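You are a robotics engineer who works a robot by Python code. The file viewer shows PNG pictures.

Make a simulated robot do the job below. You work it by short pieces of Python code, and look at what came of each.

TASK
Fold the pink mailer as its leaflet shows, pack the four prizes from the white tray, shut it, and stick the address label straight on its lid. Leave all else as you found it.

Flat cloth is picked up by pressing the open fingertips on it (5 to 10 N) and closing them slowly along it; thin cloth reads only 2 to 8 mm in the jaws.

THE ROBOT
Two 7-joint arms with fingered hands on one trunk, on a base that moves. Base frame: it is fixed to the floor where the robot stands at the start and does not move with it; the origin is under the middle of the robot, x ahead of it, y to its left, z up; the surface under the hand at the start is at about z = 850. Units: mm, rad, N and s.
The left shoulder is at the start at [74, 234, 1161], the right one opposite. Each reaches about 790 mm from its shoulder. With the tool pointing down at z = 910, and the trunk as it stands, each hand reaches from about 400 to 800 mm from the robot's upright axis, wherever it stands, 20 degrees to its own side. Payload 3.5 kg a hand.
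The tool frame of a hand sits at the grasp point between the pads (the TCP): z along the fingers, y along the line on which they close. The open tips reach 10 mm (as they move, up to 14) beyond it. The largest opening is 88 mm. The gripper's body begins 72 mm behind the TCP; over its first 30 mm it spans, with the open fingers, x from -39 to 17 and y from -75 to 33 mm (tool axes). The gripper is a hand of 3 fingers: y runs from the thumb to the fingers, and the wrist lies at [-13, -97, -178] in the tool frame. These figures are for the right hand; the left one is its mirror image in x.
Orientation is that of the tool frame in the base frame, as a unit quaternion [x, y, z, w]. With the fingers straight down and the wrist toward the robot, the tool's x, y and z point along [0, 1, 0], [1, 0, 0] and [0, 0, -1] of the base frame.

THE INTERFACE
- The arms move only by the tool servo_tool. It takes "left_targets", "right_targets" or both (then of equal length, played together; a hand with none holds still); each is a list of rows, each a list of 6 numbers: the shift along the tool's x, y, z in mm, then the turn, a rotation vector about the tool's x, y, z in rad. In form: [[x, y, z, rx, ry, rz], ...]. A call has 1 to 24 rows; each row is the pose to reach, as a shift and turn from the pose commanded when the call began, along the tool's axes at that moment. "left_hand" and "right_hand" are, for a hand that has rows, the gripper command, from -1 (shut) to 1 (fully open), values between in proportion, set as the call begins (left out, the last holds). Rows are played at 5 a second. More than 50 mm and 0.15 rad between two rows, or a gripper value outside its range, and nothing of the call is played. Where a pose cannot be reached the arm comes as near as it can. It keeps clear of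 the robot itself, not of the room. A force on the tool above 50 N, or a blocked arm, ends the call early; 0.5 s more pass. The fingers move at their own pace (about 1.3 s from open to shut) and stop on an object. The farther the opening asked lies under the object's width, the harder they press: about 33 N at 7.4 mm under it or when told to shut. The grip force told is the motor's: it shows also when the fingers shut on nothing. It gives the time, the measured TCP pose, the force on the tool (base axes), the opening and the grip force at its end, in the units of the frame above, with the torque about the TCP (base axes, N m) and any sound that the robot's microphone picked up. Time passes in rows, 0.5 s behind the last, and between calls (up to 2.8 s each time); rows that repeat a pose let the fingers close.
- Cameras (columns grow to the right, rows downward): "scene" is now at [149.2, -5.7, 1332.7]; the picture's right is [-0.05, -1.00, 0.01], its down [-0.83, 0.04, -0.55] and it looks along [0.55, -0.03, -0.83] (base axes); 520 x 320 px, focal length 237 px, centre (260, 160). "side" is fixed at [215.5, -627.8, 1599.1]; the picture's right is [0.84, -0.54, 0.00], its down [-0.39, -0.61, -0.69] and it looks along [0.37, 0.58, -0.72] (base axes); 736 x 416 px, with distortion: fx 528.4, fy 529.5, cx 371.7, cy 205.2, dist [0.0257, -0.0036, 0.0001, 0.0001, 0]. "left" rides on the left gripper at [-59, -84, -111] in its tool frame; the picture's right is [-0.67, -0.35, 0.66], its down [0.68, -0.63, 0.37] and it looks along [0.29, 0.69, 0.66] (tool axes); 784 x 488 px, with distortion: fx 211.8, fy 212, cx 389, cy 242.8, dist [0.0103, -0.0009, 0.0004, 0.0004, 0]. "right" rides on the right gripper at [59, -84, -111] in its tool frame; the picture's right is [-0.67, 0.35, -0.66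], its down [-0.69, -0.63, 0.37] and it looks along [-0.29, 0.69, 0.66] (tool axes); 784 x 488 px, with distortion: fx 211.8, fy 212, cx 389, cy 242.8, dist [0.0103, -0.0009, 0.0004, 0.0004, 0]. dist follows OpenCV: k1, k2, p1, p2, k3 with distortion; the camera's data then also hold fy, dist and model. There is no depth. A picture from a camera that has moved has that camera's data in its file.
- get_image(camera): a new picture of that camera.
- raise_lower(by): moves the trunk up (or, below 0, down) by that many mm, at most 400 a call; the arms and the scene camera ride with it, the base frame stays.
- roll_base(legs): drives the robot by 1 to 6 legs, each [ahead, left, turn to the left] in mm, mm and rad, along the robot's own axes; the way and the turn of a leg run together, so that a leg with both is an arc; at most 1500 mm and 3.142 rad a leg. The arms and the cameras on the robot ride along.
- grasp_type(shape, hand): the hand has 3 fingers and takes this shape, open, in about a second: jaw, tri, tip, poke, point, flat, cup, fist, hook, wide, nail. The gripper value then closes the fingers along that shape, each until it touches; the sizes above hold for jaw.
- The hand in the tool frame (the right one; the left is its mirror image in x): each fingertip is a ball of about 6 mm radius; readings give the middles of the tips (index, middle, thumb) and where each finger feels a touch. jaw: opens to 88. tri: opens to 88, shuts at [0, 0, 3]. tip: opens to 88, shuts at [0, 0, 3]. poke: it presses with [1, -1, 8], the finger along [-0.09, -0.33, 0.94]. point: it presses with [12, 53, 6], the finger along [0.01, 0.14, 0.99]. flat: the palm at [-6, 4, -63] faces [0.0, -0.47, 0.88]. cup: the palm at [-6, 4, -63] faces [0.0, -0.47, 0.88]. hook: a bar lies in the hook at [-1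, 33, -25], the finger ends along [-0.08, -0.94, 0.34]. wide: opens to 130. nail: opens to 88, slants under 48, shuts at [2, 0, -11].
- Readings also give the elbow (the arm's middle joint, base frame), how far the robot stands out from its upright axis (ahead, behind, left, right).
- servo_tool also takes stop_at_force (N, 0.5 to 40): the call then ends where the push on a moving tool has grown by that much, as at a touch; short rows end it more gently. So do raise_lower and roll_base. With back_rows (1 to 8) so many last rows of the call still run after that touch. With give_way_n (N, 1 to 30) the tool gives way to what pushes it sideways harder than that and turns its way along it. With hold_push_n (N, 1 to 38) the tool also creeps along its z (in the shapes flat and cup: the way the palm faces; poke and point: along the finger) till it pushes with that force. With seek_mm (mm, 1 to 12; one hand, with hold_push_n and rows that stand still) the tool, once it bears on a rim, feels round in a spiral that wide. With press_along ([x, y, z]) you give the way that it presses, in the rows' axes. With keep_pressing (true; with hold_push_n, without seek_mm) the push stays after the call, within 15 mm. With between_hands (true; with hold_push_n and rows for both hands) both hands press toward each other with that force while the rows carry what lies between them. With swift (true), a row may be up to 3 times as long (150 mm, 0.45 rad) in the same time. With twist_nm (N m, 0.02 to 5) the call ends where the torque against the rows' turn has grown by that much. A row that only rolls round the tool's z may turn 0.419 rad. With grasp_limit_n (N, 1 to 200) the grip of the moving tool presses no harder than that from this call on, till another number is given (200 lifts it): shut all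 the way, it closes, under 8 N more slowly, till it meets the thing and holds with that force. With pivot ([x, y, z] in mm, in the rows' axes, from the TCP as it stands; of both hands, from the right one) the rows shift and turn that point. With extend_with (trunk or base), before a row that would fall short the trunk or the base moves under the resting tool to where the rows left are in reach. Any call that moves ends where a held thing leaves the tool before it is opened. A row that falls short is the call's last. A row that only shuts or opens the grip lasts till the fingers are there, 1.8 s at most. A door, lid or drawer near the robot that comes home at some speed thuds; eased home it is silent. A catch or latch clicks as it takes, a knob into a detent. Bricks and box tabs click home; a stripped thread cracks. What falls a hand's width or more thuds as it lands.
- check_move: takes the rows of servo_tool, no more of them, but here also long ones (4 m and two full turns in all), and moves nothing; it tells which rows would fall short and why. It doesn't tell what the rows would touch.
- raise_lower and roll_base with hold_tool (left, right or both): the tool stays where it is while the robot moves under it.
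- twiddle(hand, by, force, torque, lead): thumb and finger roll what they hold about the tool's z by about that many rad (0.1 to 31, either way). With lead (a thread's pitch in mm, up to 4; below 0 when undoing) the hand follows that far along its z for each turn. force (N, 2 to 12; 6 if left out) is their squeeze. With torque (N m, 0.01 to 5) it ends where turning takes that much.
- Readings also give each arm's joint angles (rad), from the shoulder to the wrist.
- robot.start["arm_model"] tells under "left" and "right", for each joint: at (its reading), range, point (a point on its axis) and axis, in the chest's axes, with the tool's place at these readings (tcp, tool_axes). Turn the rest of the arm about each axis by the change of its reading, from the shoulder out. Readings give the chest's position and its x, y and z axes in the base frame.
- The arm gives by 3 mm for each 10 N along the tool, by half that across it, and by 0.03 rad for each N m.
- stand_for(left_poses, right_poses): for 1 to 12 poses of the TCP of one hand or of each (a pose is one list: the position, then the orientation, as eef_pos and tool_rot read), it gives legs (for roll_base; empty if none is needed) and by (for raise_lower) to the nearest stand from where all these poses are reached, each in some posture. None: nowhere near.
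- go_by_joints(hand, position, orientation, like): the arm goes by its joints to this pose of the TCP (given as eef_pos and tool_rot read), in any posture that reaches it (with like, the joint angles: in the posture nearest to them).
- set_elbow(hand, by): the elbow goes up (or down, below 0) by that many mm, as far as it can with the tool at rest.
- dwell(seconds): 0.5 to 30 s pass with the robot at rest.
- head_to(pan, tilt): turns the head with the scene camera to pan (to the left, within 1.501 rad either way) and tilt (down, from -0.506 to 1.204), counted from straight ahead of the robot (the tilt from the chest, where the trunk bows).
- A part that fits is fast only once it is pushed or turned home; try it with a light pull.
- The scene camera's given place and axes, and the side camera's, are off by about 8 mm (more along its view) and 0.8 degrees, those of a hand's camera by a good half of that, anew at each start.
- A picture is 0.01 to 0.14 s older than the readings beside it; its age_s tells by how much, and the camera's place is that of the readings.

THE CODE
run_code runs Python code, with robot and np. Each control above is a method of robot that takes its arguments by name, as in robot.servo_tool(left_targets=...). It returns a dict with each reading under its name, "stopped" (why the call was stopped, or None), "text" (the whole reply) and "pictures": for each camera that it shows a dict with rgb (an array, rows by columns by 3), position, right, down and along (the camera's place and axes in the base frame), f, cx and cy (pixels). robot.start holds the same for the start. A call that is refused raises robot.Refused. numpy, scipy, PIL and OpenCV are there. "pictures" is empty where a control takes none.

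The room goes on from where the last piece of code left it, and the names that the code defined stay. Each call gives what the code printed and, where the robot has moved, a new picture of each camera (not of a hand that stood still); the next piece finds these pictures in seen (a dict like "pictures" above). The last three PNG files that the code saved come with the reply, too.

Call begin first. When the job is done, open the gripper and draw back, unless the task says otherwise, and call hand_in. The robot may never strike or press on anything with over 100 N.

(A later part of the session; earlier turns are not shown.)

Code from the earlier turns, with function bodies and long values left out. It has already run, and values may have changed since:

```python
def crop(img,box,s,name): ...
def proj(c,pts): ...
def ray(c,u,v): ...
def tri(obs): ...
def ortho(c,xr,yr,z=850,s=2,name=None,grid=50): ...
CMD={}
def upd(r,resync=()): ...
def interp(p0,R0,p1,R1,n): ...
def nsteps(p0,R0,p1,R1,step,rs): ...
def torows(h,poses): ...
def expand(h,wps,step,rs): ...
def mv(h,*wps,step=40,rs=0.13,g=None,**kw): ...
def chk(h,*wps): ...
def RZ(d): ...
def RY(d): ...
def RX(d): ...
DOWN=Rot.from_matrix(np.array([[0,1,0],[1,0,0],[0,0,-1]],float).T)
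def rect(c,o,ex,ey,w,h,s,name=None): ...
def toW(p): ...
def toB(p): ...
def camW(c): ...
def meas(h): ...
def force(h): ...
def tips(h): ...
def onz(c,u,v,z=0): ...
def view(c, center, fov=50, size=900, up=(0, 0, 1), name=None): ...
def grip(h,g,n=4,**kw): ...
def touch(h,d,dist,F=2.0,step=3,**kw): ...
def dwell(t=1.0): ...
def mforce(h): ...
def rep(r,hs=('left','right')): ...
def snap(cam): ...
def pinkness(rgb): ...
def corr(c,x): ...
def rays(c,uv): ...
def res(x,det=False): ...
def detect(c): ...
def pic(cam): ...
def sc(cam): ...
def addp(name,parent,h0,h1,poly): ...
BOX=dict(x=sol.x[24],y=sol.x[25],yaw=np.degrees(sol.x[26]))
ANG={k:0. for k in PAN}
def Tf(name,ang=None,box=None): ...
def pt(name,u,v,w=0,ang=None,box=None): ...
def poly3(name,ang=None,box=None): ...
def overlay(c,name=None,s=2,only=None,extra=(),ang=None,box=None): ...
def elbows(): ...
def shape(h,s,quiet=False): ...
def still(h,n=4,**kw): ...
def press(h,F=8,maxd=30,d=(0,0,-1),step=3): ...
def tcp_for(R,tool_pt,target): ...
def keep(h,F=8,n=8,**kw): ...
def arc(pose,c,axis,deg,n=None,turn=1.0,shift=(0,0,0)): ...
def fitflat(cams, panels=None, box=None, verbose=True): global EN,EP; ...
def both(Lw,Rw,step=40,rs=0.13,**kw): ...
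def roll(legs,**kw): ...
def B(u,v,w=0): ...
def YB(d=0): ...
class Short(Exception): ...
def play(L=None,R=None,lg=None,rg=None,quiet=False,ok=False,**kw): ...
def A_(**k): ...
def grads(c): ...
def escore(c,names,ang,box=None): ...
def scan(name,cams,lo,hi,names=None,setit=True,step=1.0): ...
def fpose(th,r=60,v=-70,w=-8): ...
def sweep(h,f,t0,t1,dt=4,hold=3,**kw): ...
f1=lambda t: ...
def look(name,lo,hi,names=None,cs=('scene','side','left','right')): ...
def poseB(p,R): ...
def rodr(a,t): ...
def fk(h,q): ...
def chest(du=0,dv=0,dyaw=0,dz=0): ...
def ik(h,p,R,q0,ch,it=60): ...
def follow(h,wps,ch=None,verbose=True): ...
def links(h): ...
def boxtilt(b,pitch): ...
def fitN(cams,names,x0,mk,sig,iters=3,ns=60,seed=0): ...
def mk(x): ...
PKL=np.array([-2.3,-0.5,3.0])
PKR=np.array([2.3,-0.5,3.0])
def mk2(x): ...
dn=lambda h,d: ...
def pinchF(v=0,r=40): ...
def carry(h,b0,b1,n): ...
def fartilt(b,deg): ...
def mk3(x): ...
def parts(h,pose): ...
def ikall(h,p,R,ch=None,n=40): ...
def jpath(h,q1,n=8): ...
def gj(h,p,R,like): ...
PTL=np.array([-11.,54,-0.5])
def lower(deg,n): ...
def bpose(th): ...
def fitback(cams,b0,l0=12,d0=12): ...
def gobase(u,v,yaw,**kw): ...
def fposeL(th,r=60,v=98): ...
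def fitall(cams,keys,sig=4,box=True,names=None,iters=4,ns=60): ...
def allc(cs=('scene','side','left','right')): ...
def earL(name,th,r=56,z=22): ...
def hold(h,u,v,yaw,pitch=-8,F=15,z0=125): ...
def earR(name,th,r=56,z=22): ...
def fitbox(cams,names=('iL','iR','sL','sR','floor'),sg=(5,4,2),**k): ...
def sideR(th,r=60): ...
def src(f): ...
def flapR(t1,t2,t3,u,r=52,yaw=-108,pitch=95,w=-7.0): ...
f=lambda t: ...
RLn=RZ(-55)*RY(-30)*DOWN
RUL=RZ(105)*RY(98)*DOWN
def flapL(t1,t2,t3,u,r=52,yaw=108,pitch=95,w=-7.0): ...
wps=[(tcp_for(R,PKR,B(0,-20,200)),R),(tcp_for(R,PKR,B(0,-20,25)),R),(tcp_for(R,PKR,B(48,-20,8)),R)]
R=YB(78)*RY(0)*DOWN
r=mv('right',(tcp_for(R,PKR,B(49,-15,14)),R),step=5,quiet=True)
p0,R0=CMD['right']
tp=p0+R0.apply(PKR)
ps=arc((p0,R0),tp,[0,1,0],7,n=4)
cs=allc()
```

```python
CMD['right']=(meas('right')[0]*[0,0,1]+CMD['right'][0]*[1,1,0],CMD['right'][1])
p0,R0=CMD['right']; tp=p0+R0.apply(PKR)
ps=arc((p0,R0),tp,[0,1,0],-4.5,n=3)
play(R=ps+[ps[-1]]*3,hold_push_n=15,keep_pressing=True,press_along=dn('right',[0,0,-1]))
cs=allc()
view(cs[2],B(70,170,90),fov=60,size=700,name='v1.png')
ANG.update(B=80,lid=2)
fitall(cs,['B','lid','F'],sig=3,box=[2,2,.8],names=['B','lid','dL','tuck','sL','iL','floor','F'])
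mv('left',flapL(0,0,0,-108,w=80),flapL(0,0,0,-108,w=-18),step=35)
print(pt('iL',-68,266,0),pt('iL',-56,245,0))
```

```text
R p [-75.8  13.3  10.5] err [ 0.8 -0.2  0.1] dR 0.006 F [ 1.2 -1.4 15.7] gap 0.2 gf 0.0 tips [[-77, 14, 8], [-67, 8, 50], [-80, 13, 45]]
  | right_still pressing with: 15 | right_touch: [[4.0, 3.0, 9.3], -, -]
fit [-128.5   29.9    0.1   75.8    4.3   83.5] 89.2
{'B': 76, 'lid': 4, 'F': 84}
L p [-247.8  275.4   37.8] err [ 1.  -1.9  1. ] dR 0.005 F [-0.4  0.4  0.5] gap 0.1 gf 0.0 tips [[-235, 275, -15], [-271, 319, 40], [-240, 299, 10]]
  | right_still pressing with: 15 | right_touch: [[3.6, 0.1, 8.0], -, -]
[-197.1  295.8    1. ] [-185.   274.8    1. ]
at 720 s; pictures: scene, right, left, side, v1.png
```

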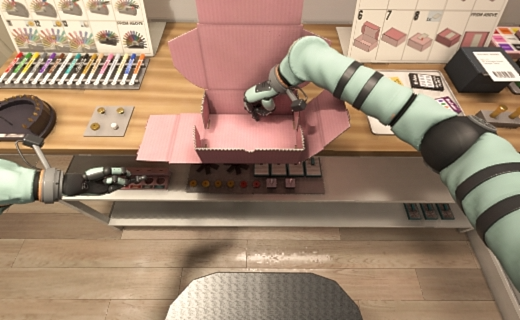

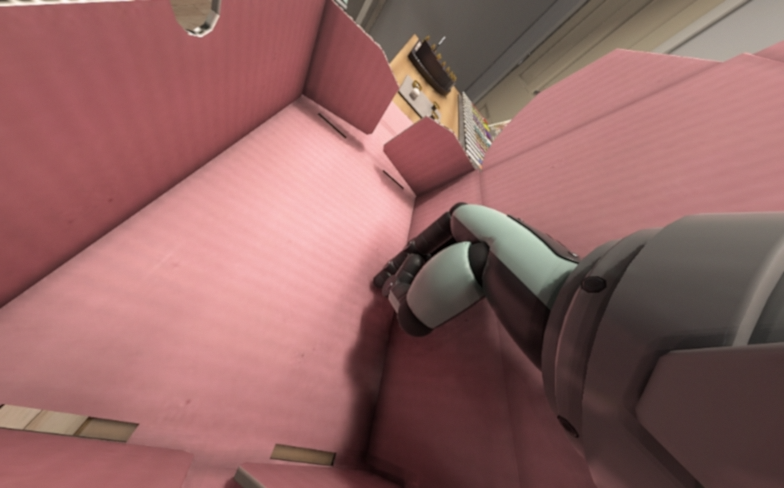

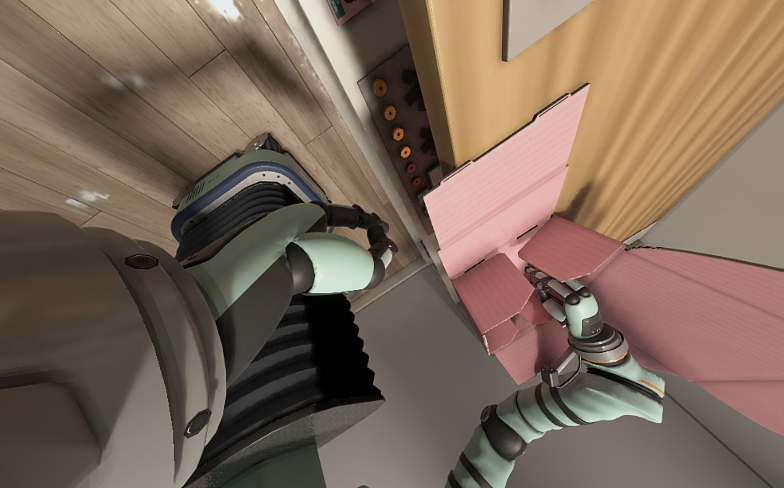

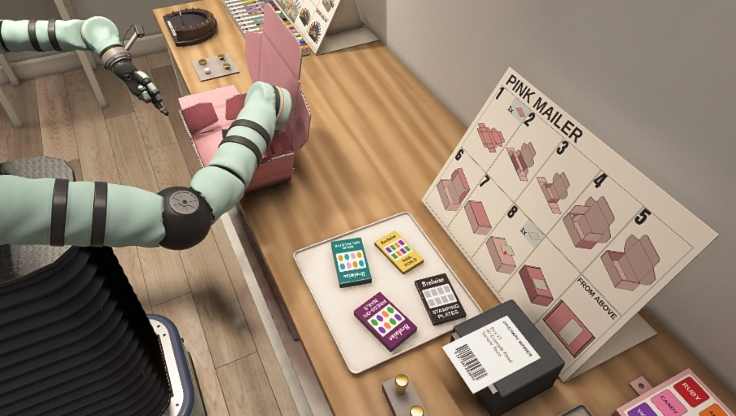

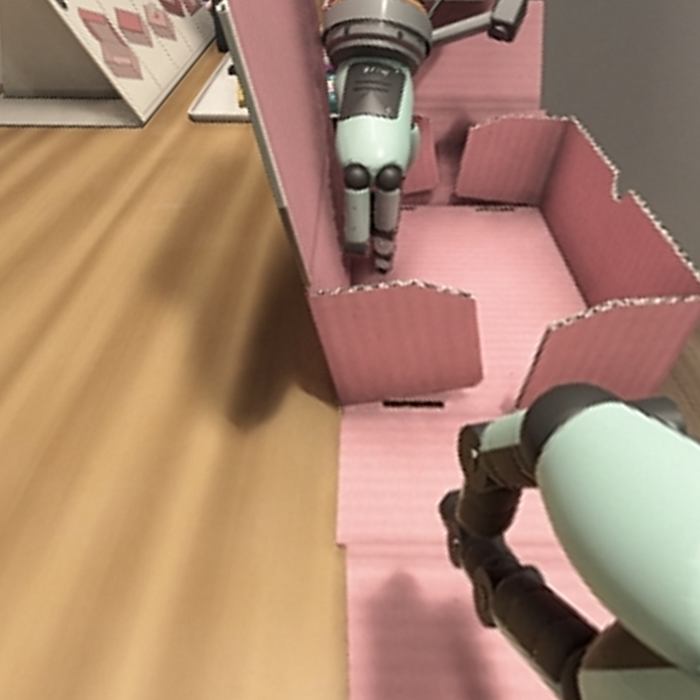

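```python
r=mv('left',flapL(0,0,0,-55,r=52,w=-17),step=6,stop_at_force=1.8)
if not r['stopped']:
    f=lambda t: flapL(t,np.interp(t,[0,15,30],[0,5,10]),np.interp(t,[0,15,30],[0,5,10]),np.interp(t,[0,10,22,50],[-55,-54,-46,-22]),r=np.interp(t,[0,30],[52,54]),w=np.interp(t,[0,5],[-17,-7]))
    sweep('left',f,0,22,dt=2,hold=0)
    sweep('left',f,24,55,dt=3)
```

```text
L p [-197.1  277.1   38.3] err [-1.3 -0.2  0.5] dR 0.001 F [ 0.5 -0.   0.5] gap 0.1 gf 0.2 tips [[-184, 277, -15], [-220, 321, 40], [-189, 301, 11]]
  | right_still pressing with: 15 | right_touch: [[4.7, -4.1, 5.4], -, -]
L p [-186.8  267.8  112.2] err [-0.   1.6  0.3] dR 0.004 F [-0.7  0.9 -1.7] gap 80.6 gf 0.0 tips [[-175, 267, 60], [-209, 312, 114], [-179, 292, 85]]
  | left_touch: [[-9.9, 48.7, 2.9], -, -] | right_still pressing with: 15 | right_touch: [[3.0, 9.3, 10.0], -, -]
L p [-162.3  210.1  172.9] err [ 0.3 -1.   1.6] dR 0.004 F [ 0.   0.7 -0.5] gap 0.0 gf 0.0 tips [[-150, 209, 122], [-185, 254, 175], [-154, 234, 145]]
  | left_touch: [[-10.4, 50.7, 4.7], -, -] | right_still pressing with: 15 | right_touch: [[5.9, -8.9, 3.8], [-15.3, 29.3, -25.1], -]
at 731 s; pictures: scene, right, left, side
```

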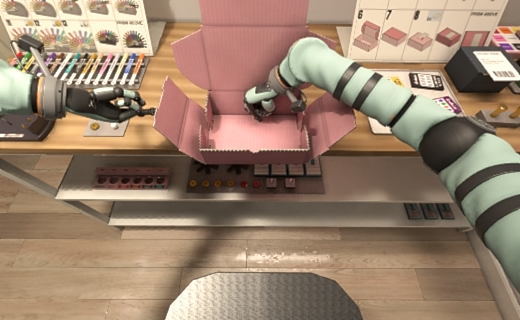

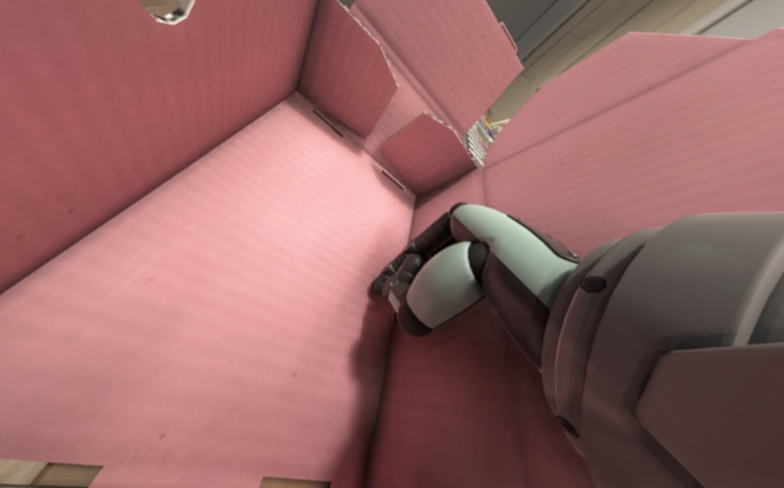

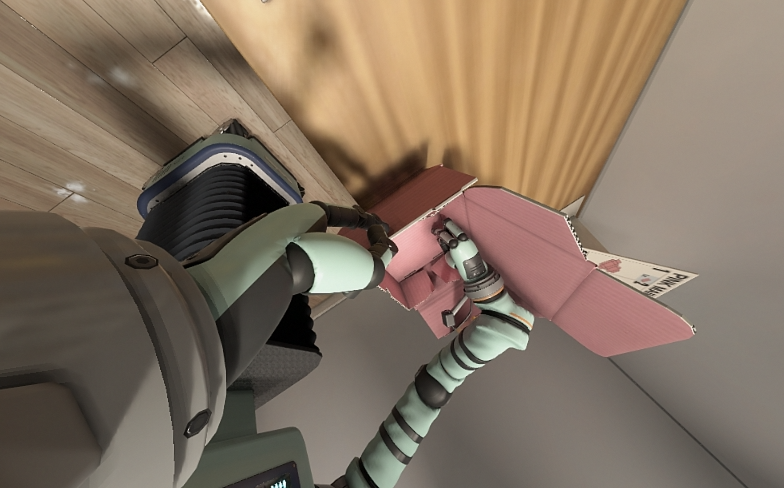

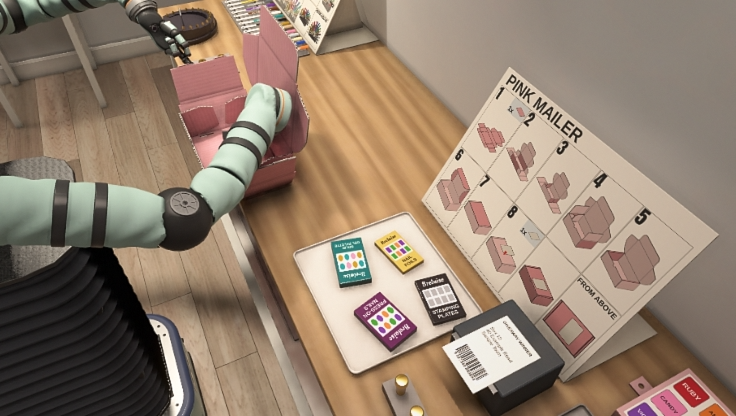

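```python
cs=allc()
ANG.update(sL=55,pL=10,iL=10)
BOX.update(y=23)
fitall(cs,['sL','pL','iL','B','lid','F','sR'],sig=3,box=[4,4,1.5])
fitall(cs,['sL','pL','iL','B','lid','F','sR'],sig=2,box=[1.5,1.5,.6])
overlay(cs[0],name='o1.png',s=2); overlay(cs[3],name='o2.png',s=1.5); overlay(cs[2],name='o3.png',s=1.5)
```

```text
fit [-131.2   16.9    0.1   53.8    6.4    9.    79.4    0.9   85.6   42.9] 84.1
{'sL': 54, 'pL': 6, 'iL': 9, 'B': 79, 'lid': 1, 'F': 86, 'sR': 43}
fit [-131.2   16.7    0.2   54.6    6.     9.2   79.2    1.5   85.3   43.1] 84.2
{'sL': 55, 'pL': 6, 'iL': 9, 'B': 79, 'lid': 1, 'F': 85, 'sR': 43}
at 731 s; pictures: o1.png, o2.png, o3.png
```

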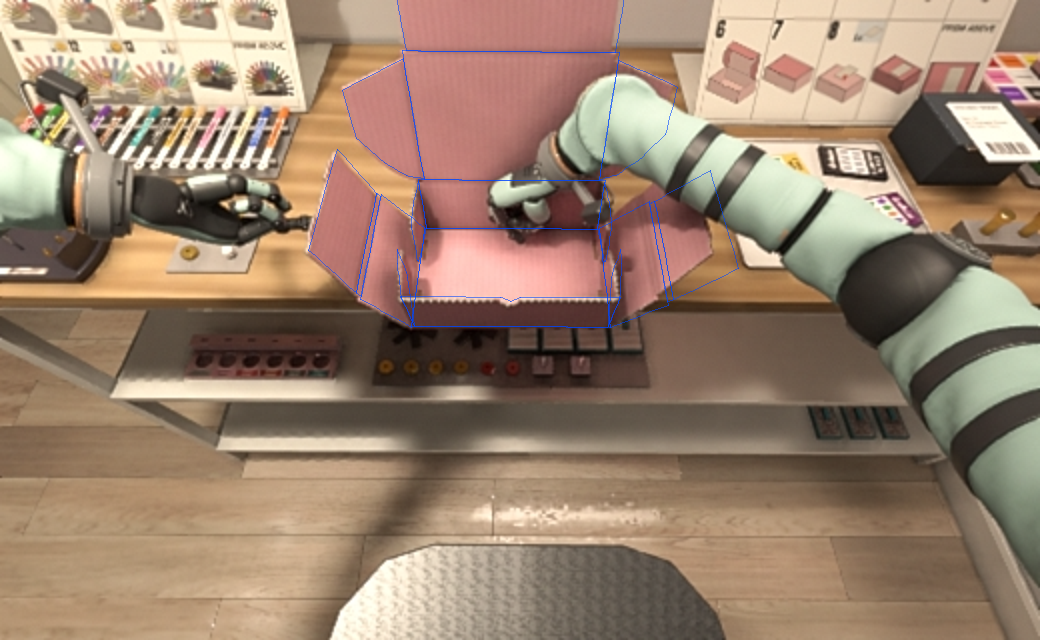

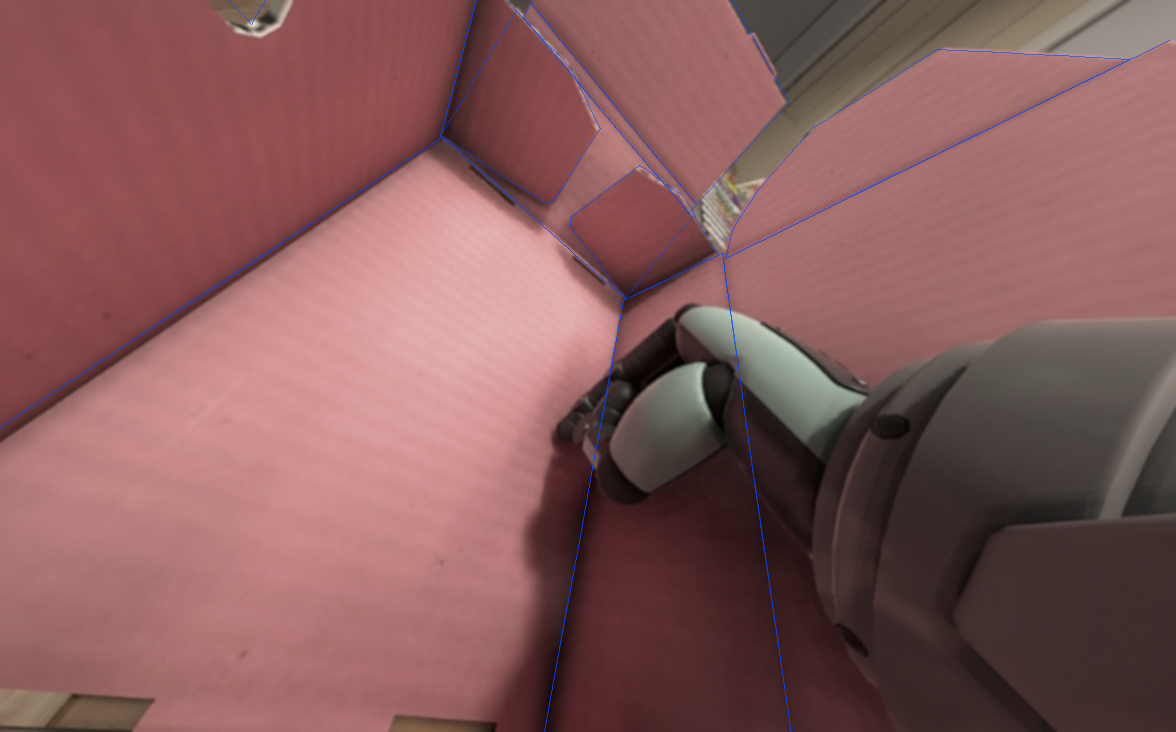

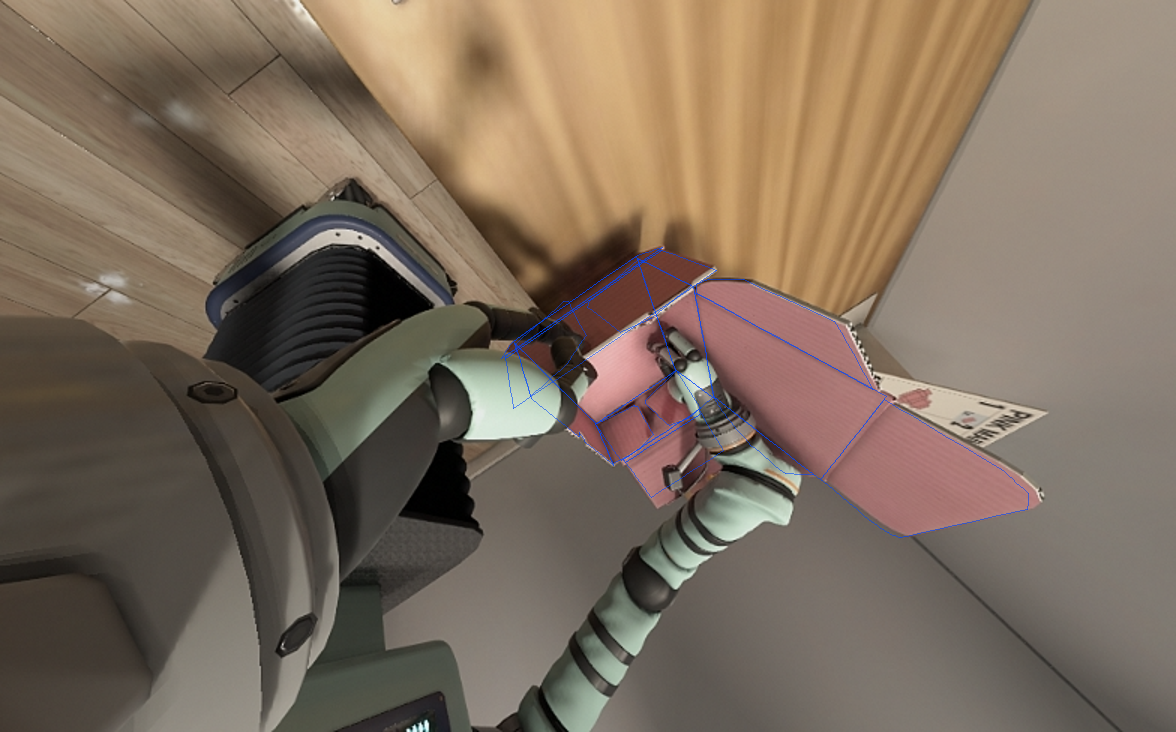

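```python
ANG['sR']=56
BOX['y']-=2
f=lambda t: flapL(t,10,10,np.interp(t,[55,75],[-22,-10]),r=np.interp(t,[55,90],[54,50]))
sweep('left',f,57,94,dt=4)
cs=allc()
ANG.update(sL=90,pL=13,iL=10,eFL=90,eBL=90)
fitall(cs,['sL','pL','iL'],sig=4,box=[2,3,1],names=['sL','iL','floor','F','B','lid'])
overlay(cs[0],name='o1.png',s=2); overlay(cs[3],name='o2.png',s=1.5,only=['sL','iL','floor','eFL','eBL'])
f=lambda t: flapL(t,np.interp(t,[55,90],[0,10]),np.interp(t,[55,90],[0,10]),-10,r=50)
sweep('left',f,90,52,dt=6,hold=0,quiet=True)
mv('right',(CMD['right'][0]+[-25,0,25],YB(78)*DOWN),step=15,quiet=True)
mv('left',([-140,300,240],RUL))
```

```text
L p [-153.5  109.   183.7] err [-0.3 -0.5  0.7] dR 0.006 F [-0.1  1.9  0.3] gap 0.0 gf 0.1 tips [[-141, 109, 131], [-176, 153, 186], [-146, 133, 156]]
  | left_touch: [[-8.9, 57.9, 3.8], -, -] | right_still pressing with: 15 | right_touch: [[5.9, -10.2, 4.7], -, -]
fit [-130.9   14.2    0.9   90.1   17.4   16.2] 82.2
{'sL': 90, 'pL': 17, 'iL': 16}
L p [-140.   300.9  238.8] err [ 0.   0.9 -1.2] dR 0.005 F [0.3 0.  0.4] gap 80.9 gf 0.1 tips [[-126, 297, 187], [-160, 346, 238], [-130, 323, 210]]
at 739 s; pictures: scene, right, left, side, o1.png, o2.png
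```

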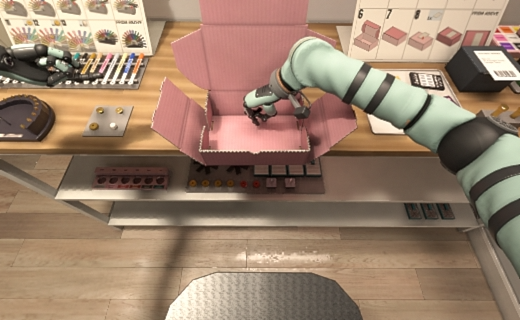

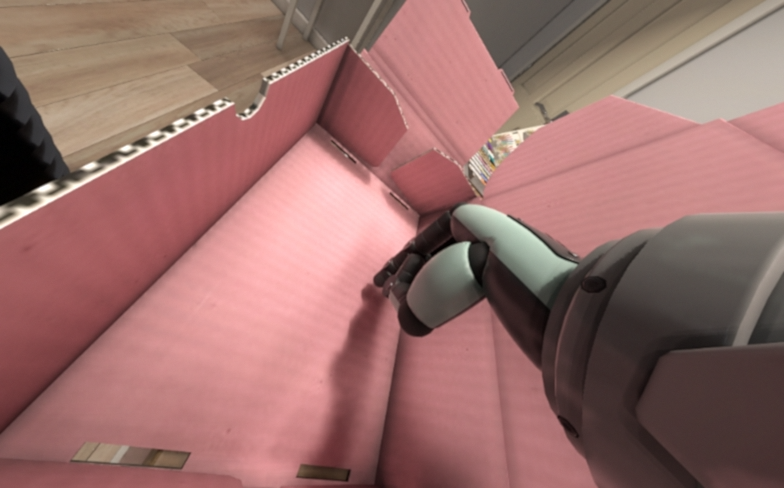

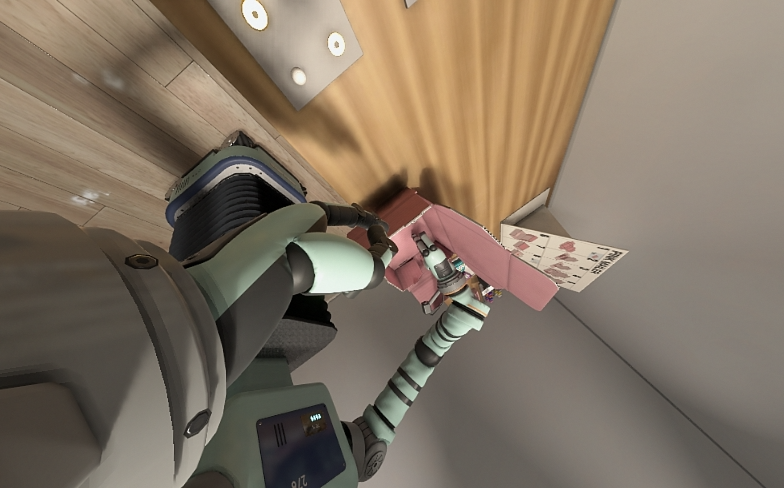

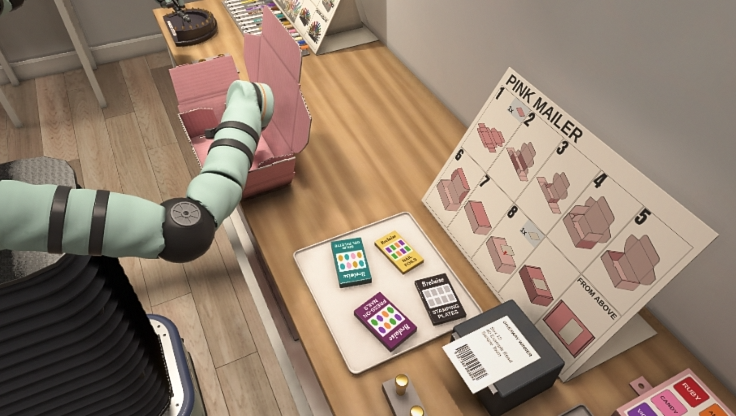

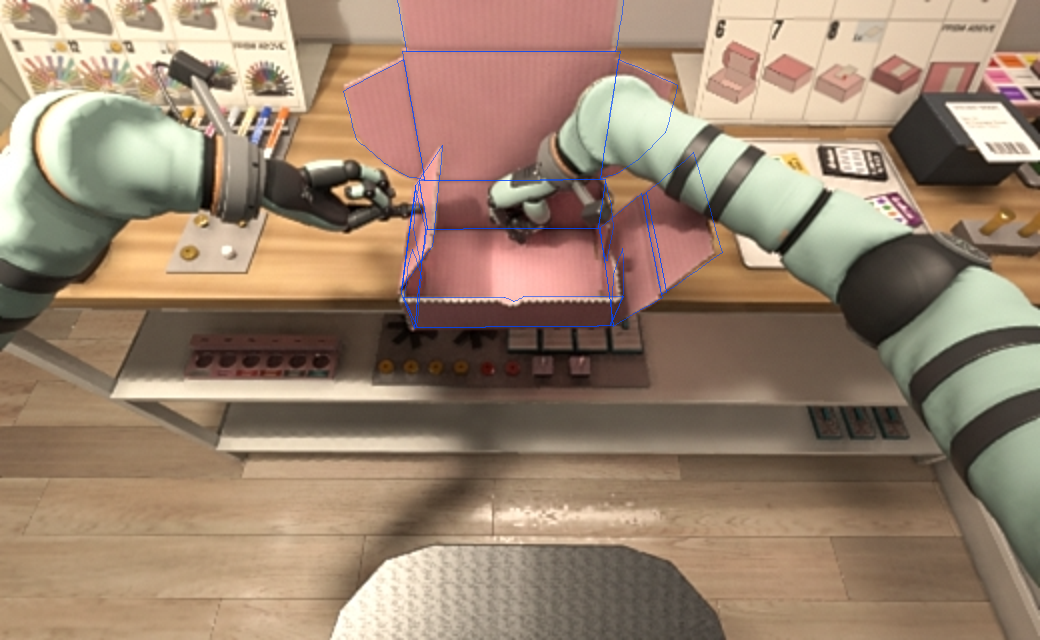

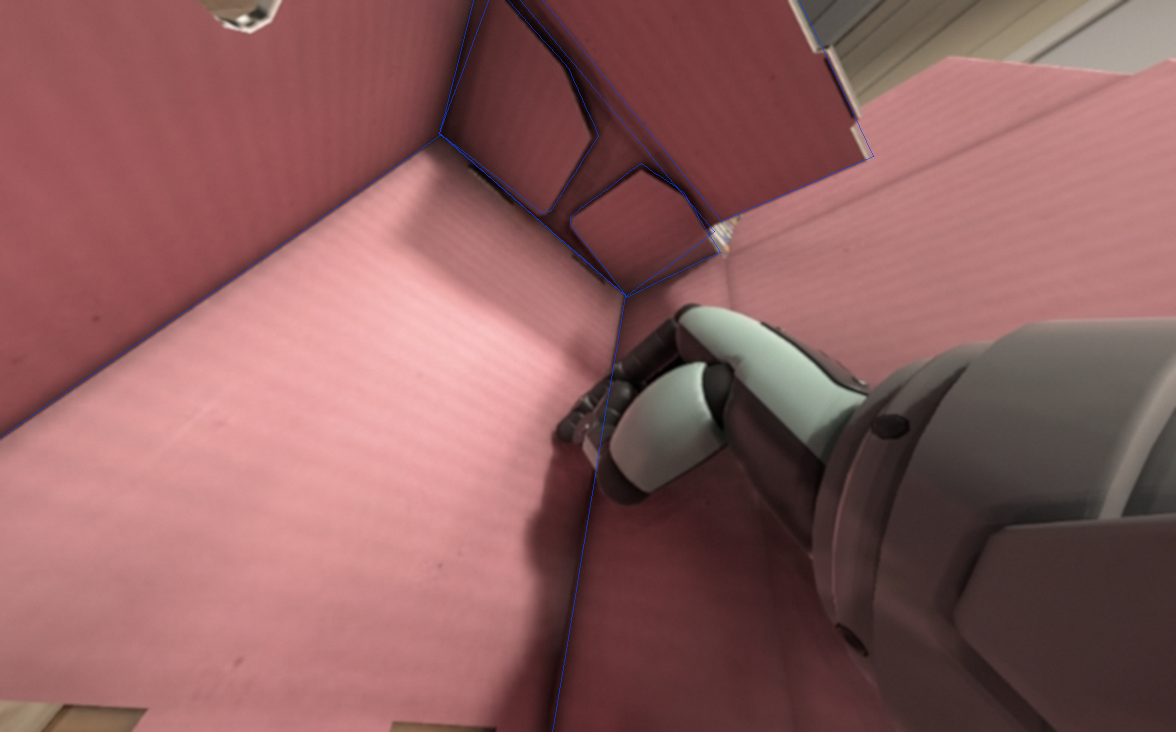

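```python
q,e,Pn=ik('left',[-150,300,240],RLn,[0.49,1.3,0,1.85,2.35,-1.1,-0.3],chest()); print(q,e)
gj('left',[-150,300,240],RLn,q)
shape('left','poke',quiet=True)
cs=allc()
ANG.update(sL=58,pL=2,iL=2,eFL=80,eBL=88,sR=56)
fitall(cs,['sL','pL','iL','B','lid','F'],sig=3,box=[2,3,1])
overlay(cs[0],name='o1.png',s=2)
R=YB(-40)*RY(-35)*DOWN
wps=[(tcp_for(R,PKL,B(-120,150,200)),R),(tcp_for(R,PKL,B(-110,0,110)),R),(tcp_for(R,PKL,B(-100,0,22)),R),(tcp_for(R,PKL,B(-35,0,22)),R)]
follow('left',wps); print(parts('left',wps[-1]),parts('right',CMD['right']))
```

```text
[ 0.3  1.4  0.1  1.9  2.4 -1.1 -0.3] 0.04291695796145869
L p [-150.6  298.7  238.5] err [0. 0. 0.] dR 0.000 F [-0.3  0.2 -0.6] gap 80.9 gf 0.0 tips [[-135, 255, 265], [-161, 327, 277], [-157, 281, 271]]
elbows [-506.1  534.   270.6] [-284.2 -312.   191.7] jL [0.293, 1.47, 0.105, 1.904, 2.494, -0.991, -0.454] jR [1.194, 0.541, -0.969, 1.44, 1.744, -1.251, -0.072]
fit [-133.5   18.3    0.7   55.9    4.1    2.5   77.3    2.1   85.3] 95.8
{'sL': 56, 'pL': 4, 'iL': 3, 'B': 77, 'lid': 2, 'F': 85}
  l err 30 q [-1.11, 1.94, 1.08, 2.47, -0.04, -0.25, 1.9] elbow [-525.  520.  397.] wrist [-352.  314.  295.]
  l err 64 q [-1.11, 2.53, 1.0, 2.47, -0.06, -0.87, 2.41] elbow [-380.  428.  420.] wrist [-350.  201.  247.]
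  l err 118 q [-1.11, 2.53, 0.83, 2.41, -0.31, -0.8, 2.55] elbow [-381.  432.  416.] wrist [-341.  231.  214.]
  l err 131 q [-1.11, 2.53, 0.87, 2.26, -0.36, -0.69, 2.58] elbow [-381.  431.  417.] wrist [-298.  237.  221.]
{'cam': array([-308.,   59.,   67.]), 'flange': array([-257.,  106.,  101.]), 'wrist': array([-300.,  146.,  115.]), 'knuckle': array([-179.,   29.,  102.])} {'cam': array([-175.,  -59.,  136.]), 'flange': array([-102.,  -46.,  157.]), 'wrist': array([-107.,  -85.,  202.]), 'knuckle': array([-94.,  44.,  95.])}
at 745 s; pictures: scene, left, side, o1.png
```

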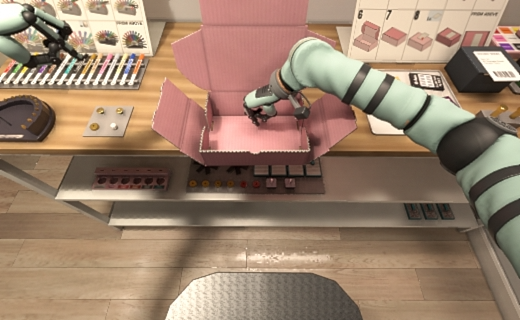

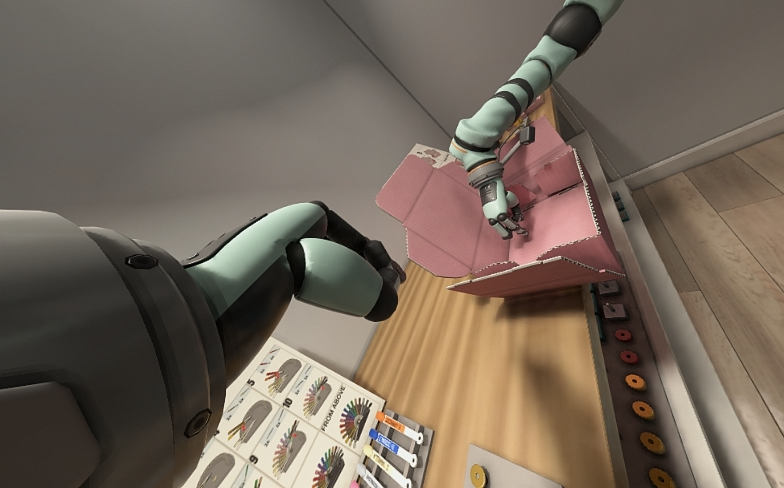

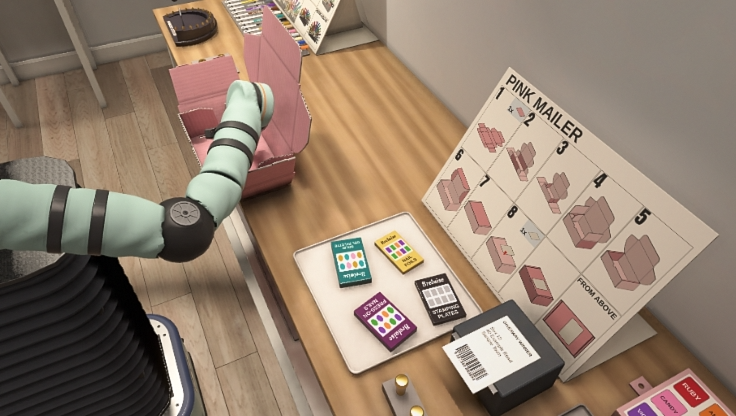

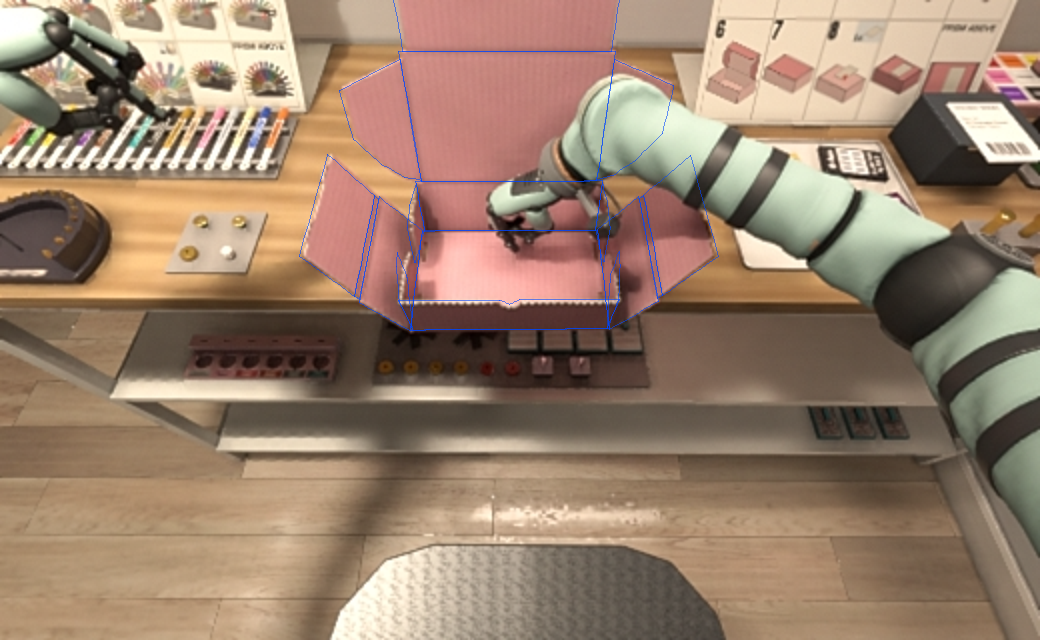

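```python
R=YB(-78)*RY(-8)*DOWN
wps=[(tcp_for(R,PKL,B(-110,150,230)),R),(tcp_for(R,PKL,B(-110,0,170)),R),(tcp_for(R,PKL,B(-105,0,42)),R),(tcp_for(R,PKL,B(-38,0,42)),R)]
er=follow('left',wps); print(parts('left',wps[-1]))
Rr=YB(70)*RY(-8)*DOWN
if max(er)<2:
    mv('right',(tcp_for(Rr,PKR,B(15,-30,200)),Rr),(tcp_for(Rr,PKR,B(20,-120,230)),Rr),quiet=True)
    mv('left',*wps[:3],quiet=True)
    mv('left',wps[3],step=5,stop_at_force=2)
    p,R=CMD['left']; mv('left',(p+[-25,0,10],R),(p+[-25,0,130],R),quiet=True)
    cs=allc()
    BOX.update(x=BOX['x']+46)
    fitall(cs,['sL','B','lid','F','sR'],sig=2,box=[4,4,3])
    fitall(cs,['sL','B','lid','F','sR'],sig=2,box=[1.5,1.5,.6])
    overlay(cs[0],name='o1.png',s=2)
```

```text
l err 0 q [1.01, 1.46, -0.49, 2.22, 2.4, -1.27, 0.01] elbow [-422.  510.  318.] wrist [-257.  288.  396.]
  l err 0 q [1.27, 0.96, -0.87, 2.22, 1.79, -1.21, 0.49] elbow [-307.  413.  268.] wrist [-256.  138.  336.]
  l err 0 q [0.97, 0.86, -0.98, 2.14, 1.46, -1.07, 0.3] elbow [-337.  411.  181.] wrist [-250.  138.  208.]
  l err 0 q [1.05, 0.81, -0.97, 1.88, 1.64, -1.05, 0.06] elbow [-318.  392.  190.] wrist [-184.  139.  208.]
{'cam': array([-248.,  102.,  143.]), 'flange': array([-176.,   94.,  169.]), 'wrist': array([-183.,  139.,  208.]), 'knuckle': array([-164.,   -4.,  120.])}
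L p [-169.9   18.3   44.2] err [-0.7 -0.1 -0.8] dR 0.003 F [-0.6 -0.4  1.1] gap 0.2 gf 0.0 tips [[-173, 20, 42], [-164, 28, 82], [-176, 24, 78]]
  | left_touch: [-, [16.7, 27.6, -25.3], -]
fit [-78.4  23.6   6.3  58.   75.8   7.3  81.2  56. ] 86.3
{'sL': 58, 'B': 76, 'lid': 7, 'F': 81, 'sR': 56}
fit [-77.6  23.2   6.4  56.4  76.6   6.6  78.3  56.5] 89.5
{'sL': 56, 'B': 77, 'lid': 7, 'F': 78, 'sR': 56}
at 755 s; pictures: scene, right, left, side, o1.png
```

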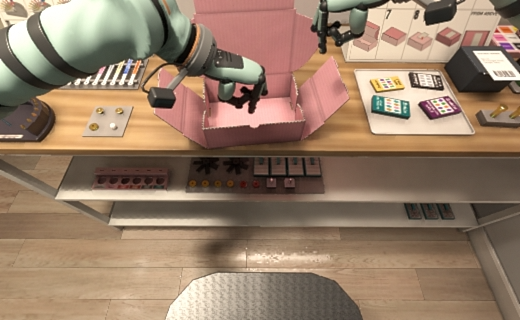

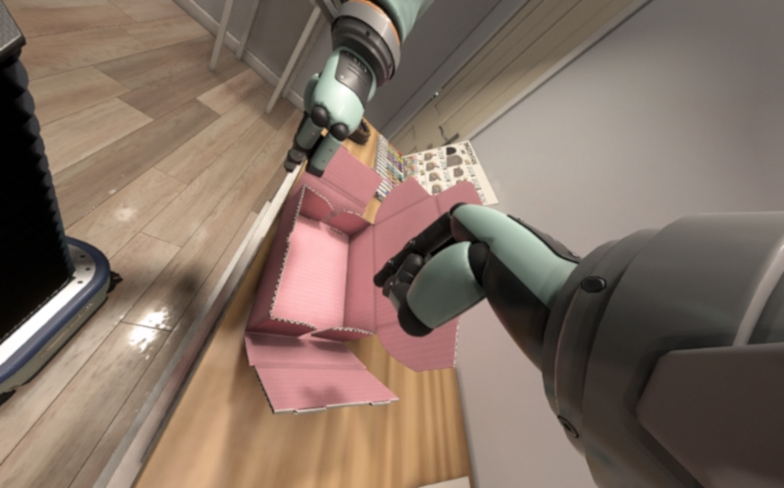

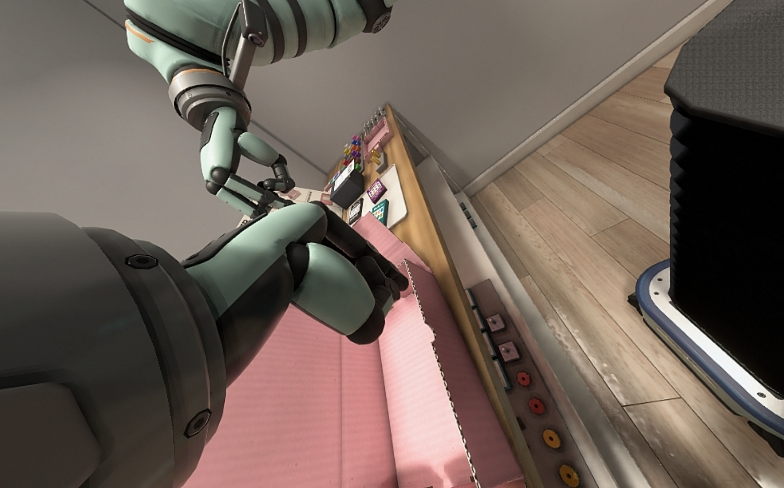

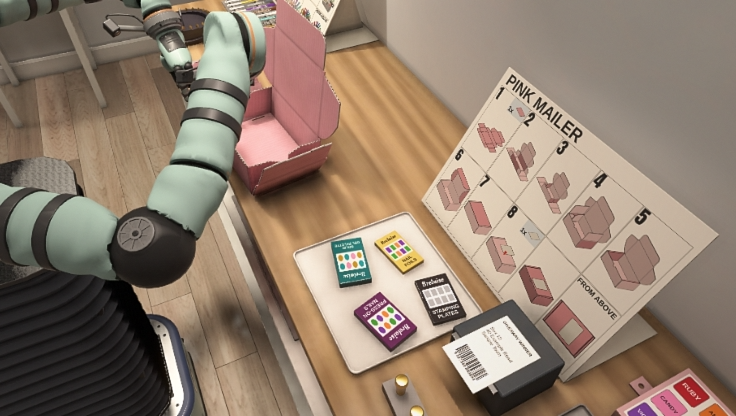

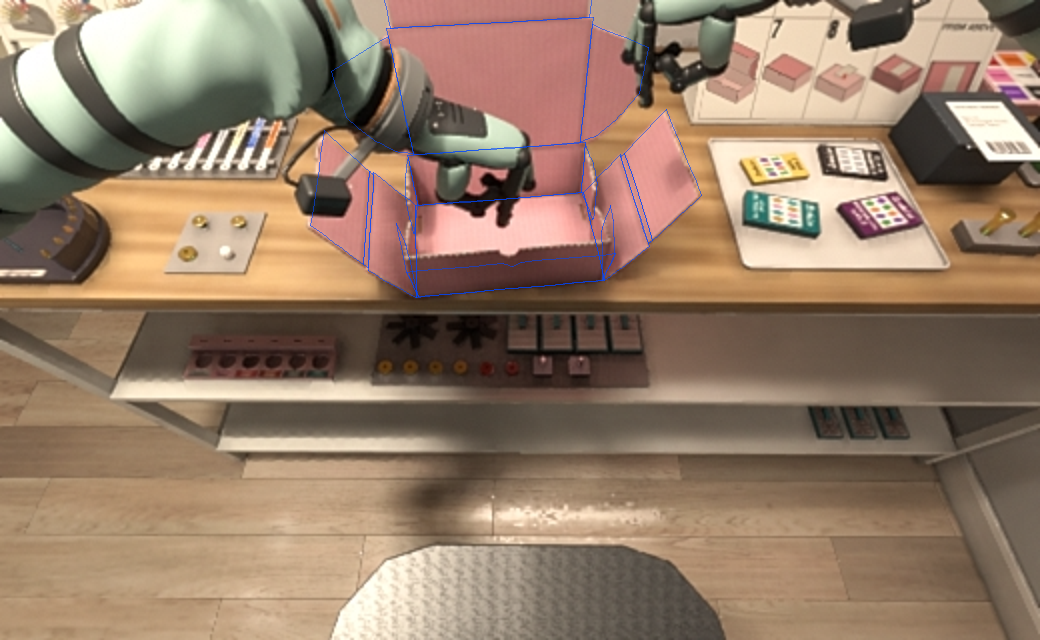

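```python
scan('F',cs,70,105); scan('eFL',cs,60,105); scan('eFR',cs,60,105); scan('eBL',cs,60,105); scan('eBR',cs,60,105)
def RS(h,pitch,dy=0): return YB((-90 if h=='left' else 90)+dy)*RY(pitch)*DOWN
def P2(h,s,z,u=0): return B(u,(115-s)*(1 if h=='left' else -1),z)
def fl2(h,t1,t2,t3,r,w=-7.0,u=0):
    if h=='left': return pt('iL',u,195+r,w,A_(sL=t1,pL=t2,iL=t3))
    return pt('iR',u,-195-r,w,A_(sR=t1,pR=t2,iR=t3))
def rollpose(h,t1,t2,r,pitch,tipv=(0,49.5,2.5),w=-7.0,u=0):
    R=RS(h,pitch); return tcp_for(R,tipv,fl2(h,t1,t2,t2,r,w,u)),R
def to2(h,p):
    q=(np.linalg.inv(Tf('floor'))@np.r_[p,1])[:3]; return np.array([115-q[1]*(1 if h=='left' else -1),q[2]+1,q[0]]).round(1)
h='left'
wps=[(P2(h,-130,220),RS(h,-40)),rollpose(h,50,0,48,-45),rollpose(h,70,10,48,-45),rollpose(h,90,12,48,-45),rollpose(h,90,30,46,-40),rollpose(h,90,45,44,-35),(P2(h,17,46),RS(h,-10)),(P2(h,3.5,35),RS(h,0))]
follow(h,wps)
for w in wps: print(to2(h,w[0]),'thumb',to2(h,w[0]+w[1].apply([0,-50,1])),'cam',parts(h,w)['cam'])
Rr=YB(72)*DOWN
follow('right',[(tcp_for(Rr,PKR,B(0,-35,200)),Rr),(tcp_for(Rr,PKR,B(0,-35,8)),Rr)])
```

```text
F [(92.0, 156.4), (77.0, 131.4), (70.0, 121.7)]
eFL [(91.0, 65.4), (104.0, 40.6), (80.0, 35.6)]
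eFR [(92.0, 117.7), (78.0, 84.0), (71.0, 70.7)]
eBL [(97.0, 119.3), (75.0, 52.1), (77.0, 52.0)]
eBR [(88.0, 104.7), (83.0, 98.3), (93.0, 92.5)]
  l err 0 q [0.79, 1.01, -0.12, 1.37, 2.82, -1.74, -0.59] elbow [-384.  465.  196.] wrist [-114.  455.  294.]
  l err 0 q [0.63, 0.82, -0.21, 1.14, 2.82, -1.75, -0.99] elbow [-400.  435.  130.] wrist [-114.  455.  118.]
  l err 0 q [0.69, 0.9, -0.39, 1.31, 2.82, -1.47, -1.04] elbow [-392.  444.  149.] wrist [-108.  401.  148.]
  l err 0 q [0.77, 0.91, -0.56, 1.37, 2.82, -1.27, -1.12] elbow [-377.  439.  160.] wrist [-102.  354.  152.]
  l err 0 q [0.88, 0.95, -0.77, 1.4, 2.82, -1.12, -1.19] elbow [-361.  440.  183.] wrist [-99. 326. 153.]
  l err 0 q [0.96, 0.98, -0.93, 1.4, 2.82, -1.04, -1.23] elbow [-350.  439.  201.] wrist [-98. 312. 150.]
  l err 0 q [1.58, 1.02, -1.73, 1.49, 2.82, -0.74, -1.13] elbow [-298.  404.  327.] wrist [-90. 247. 204.]
  l err 0 q [1.76, 0.96, -1.98, 1.49, 2.82, -0.71, -1.08] elbow [-286.  377.  362.] wrist [-89. 232. 213.]
[-130.  220.    0.] thumb [-167.7  187.1    0. ] cam [-179.  395.  251.]
[-124.4   61.3    0. ] thumb [-159.1   25.3    0. ] cam [-178.  391.   80.]
[-70.   91.3   0. ] thumb [-104.6   55.2    0. ] cam [-172.  337.  110.]
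[-22.2  94.3  -0. ] thumb [-56.8  58.2  -0. ] cam [-167.  290.  113.]
[ 0.3 79.2  0. ] thumb [-37.3  46.3   0. ] cam [-164.  265.  110.]
[ 7.  59.6  0. ] thumb [-33.4  30.1   0. ] cam [-163.  256.  102.]
[17. 46.  0.] thumb [-32.1  36.3   0. ] cam [-159.  215.  141.]
[ 3.5 35.   0. ] thumb [-46.5  34.    0. ] cam [-158.  211.  146.]
  r err 0 q [1.52, 0.65, -0.88, 1.35, 2.12, -1.53, 0.04] elbow [-260. -316.  297.] wrist [ -78. -109.  381.]
  r err 0 q [1.18, 0.52, -0.93, 1.28, 1.8, -1.25, -0.24] elbow [-284. -309.  187.] wrist [ -78. -109.  189.]
at 755 s; pictures: none, as the robot has not moved
```

```python
def rollpose(h,t1,t2,r,pitch,tipv=(0,49.5,2.5),w=-7.0,u=0,dy=0):
    R=RS(h,pitch,dy); return tcp_for(R,tipv,fl2(h,t1,t2,t2,r,w,u)),R
def mk(p0,dy): return [(P2(h,-130,220),RS(h,p0,dy)),rollpose(h,50,0,48,p0,dy=dy),rollpose(h,90,12,48,p0,dy=dy),rollpose(h,90,45,44,-33,dy=dy/2),(P2(h,17,46),RS(h,-10)),(P2(h,3.5,35),RS(h,0))]
for lab,ch,w in [('dz-80',chest(dz=-80),mk(-45,0)),('p38 dy12',chest(),mk(-38,12)),('dz-60 p40 dy10',chest(dz=-60),mk(-40,10))]:
    print(lab); follow(h,w,ch)
    follow('right',[(tcp_for(Rr,PKR,B(0,-35,200)),Rr),(tcp_for(Rr,PKR,B(0,-35,8)),Rr)],ch)
chk(h,*mk(-42,5))
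```

```text
dz-80
  l err 0 q [0.9, 0.93, 0.07, 1.34, 2.81, -1.87, -0.33] elbow [-357.  446.  124.] wrist [-114.  461.  277.]
  l err 0 q [0.67, 0.88, -0.11, 1.29, 2.81, -1.74, -0.77] elbow [-397.  448.   69.] wrist [-114.  455.  118.]
  l err 0 q [0.84, 0.99, -0.49, 1.48, 2.8, -1.25, -0.93] elbow [-370.  451.  111.] wrist [-102.  354.  152.]
  l err 0 q [1.09, 1.09, -0.92, 1.52, 2.79, -1.04, -1.01] elbow [-347.  452.  167.] wrist [-97. 310. 157.]
  l err 0 q [1.67, 1.11, -1.63, 1.56, 2.76, -0.88, -0.9] elbow [-311.  416.  280.] wrist [-91. 248. 204.]
  l err 0 q [1.84, 1.06, -1.85, 1.55, 2.74, -0.88, -0.84] elbow [-304.  394.  313.] wrist [-89. 232. 213.]
  r err 0 q [1.68, 0.66, -0.87, 1.25, 2.28, -1.66, 0.1] elbow [-258. -303.  268.] wrist [ -78. -109.  381.]
  r err 0 q [1.31, 0.6, -0.92, 1.36, 1.92, -1.36, -0.1] elbow [-271. -319.  152.] wrist [ -78. -109.  189.]
p38 dy12
  l err 0 q [0.68, 1.19, -0.2, 1.57, 2.71, -1.31, -0.69] elbow [-423.  498.  220.] wrist [-152.  447.  300.]
  l err 0 q [0.49, 1.01, -0.28, 1.47, 2.65, -1.26, -1.04] elbow [-445.  479.  151.] wrist [-160.  443.  146.]
  l err 0 q [0.65, 1.0, -0.48, 1.66, 2.44, -0.93, -0.9] elbow [-408.  465.  163.] wrist [-149.  342.  179.]
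  l err 0 q [0.77, 0.9, -0.61, 1.53, 2.4, -1.03, -0.91] elbow [-377.  437.  156.] wrist [-120.  307.  157.]
  l err 0 q [1.07, 0.91, -0.9, 1.48, 2.21, -1.18, -0.61] elbow [-324.  414.  212.] wrist [-90. 248. 204.]
  l err 0 q [1.16, 0.92, -1.01, 1.49, 2.13, -1.24, -0.48] elbow [-314.  409.  230.] wrist [-88. 232. 213.]
  r err 0 q [1.52, 0.65, -0.88, 1.35, 2.12, -1.53, 0.04] elbow [-260. -316.  297.] wrist [ -78. -109.  381.]
  r err 0 q [1.18, 0.52, -0.93, 1.28, 1.8, -1.25, -0.24] elbow [-284. -309.  187.] wrist [ -78. -109.  189.]
dz-60 p40 dy10
  l err 0 q [0.79, 1.21, -0.17, 1.53, 2.78, -1.41, -0.57] elbow [-406.  495.  179.] wrist [-146.  451.  294.]
  l err 0 q [0.55, 1.1, -0.28, 1.51, 2.76, -1.28, -0.96] elbow [-436.  490.  119.] wrist [-153.  447.  139.]
  l err 0 q [0.82, 1.15, -0.63, 1.69, 2.68, -0.87, -0.98] elbow [-394.  481.  159.] wrist [-141.  345.  172.]
  l err 0 q [0.98, 1.09, -0.83, 1.6, 2.63, -0.91, -0.96] elbow [-361.  459.  166.] wrist [-117.  308.  157.]
  l err 0 q [1.35, 1.05, -1.18, 1.54, 2.44, -1.05, -0.65] elbow [-314.  426.  229.] wrist [-90. 248. 204.]
  l err 0 q [1.44, 1.04, -1.29, 1.54, 2.35, -1.13, -0.52] elbow [-306.  416.  247.] wrist [-88. 232. 213.]
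  r err 0 q [1.64, 0.67, -0.88, 1.28, 2.24, -1.63, 0.08] elbow [-258. -307.  275.] wrist [ -78. -109.  381.]
  r err 0 q [1.28, 0.58, -0.92, 1.35, 1.89, -1.33, -0.13] elbow [-274. -317.  160.] wrist [ -78. -109.  189.]
every row is in reach
left fingertips at the last pose, as now bent (base frame): [[496.0, 350.0, 885.0], [506.0, 351.0, 926.0], [493.0, 351.0, 921.0]]
at 755 s; pictures: scene, side
```

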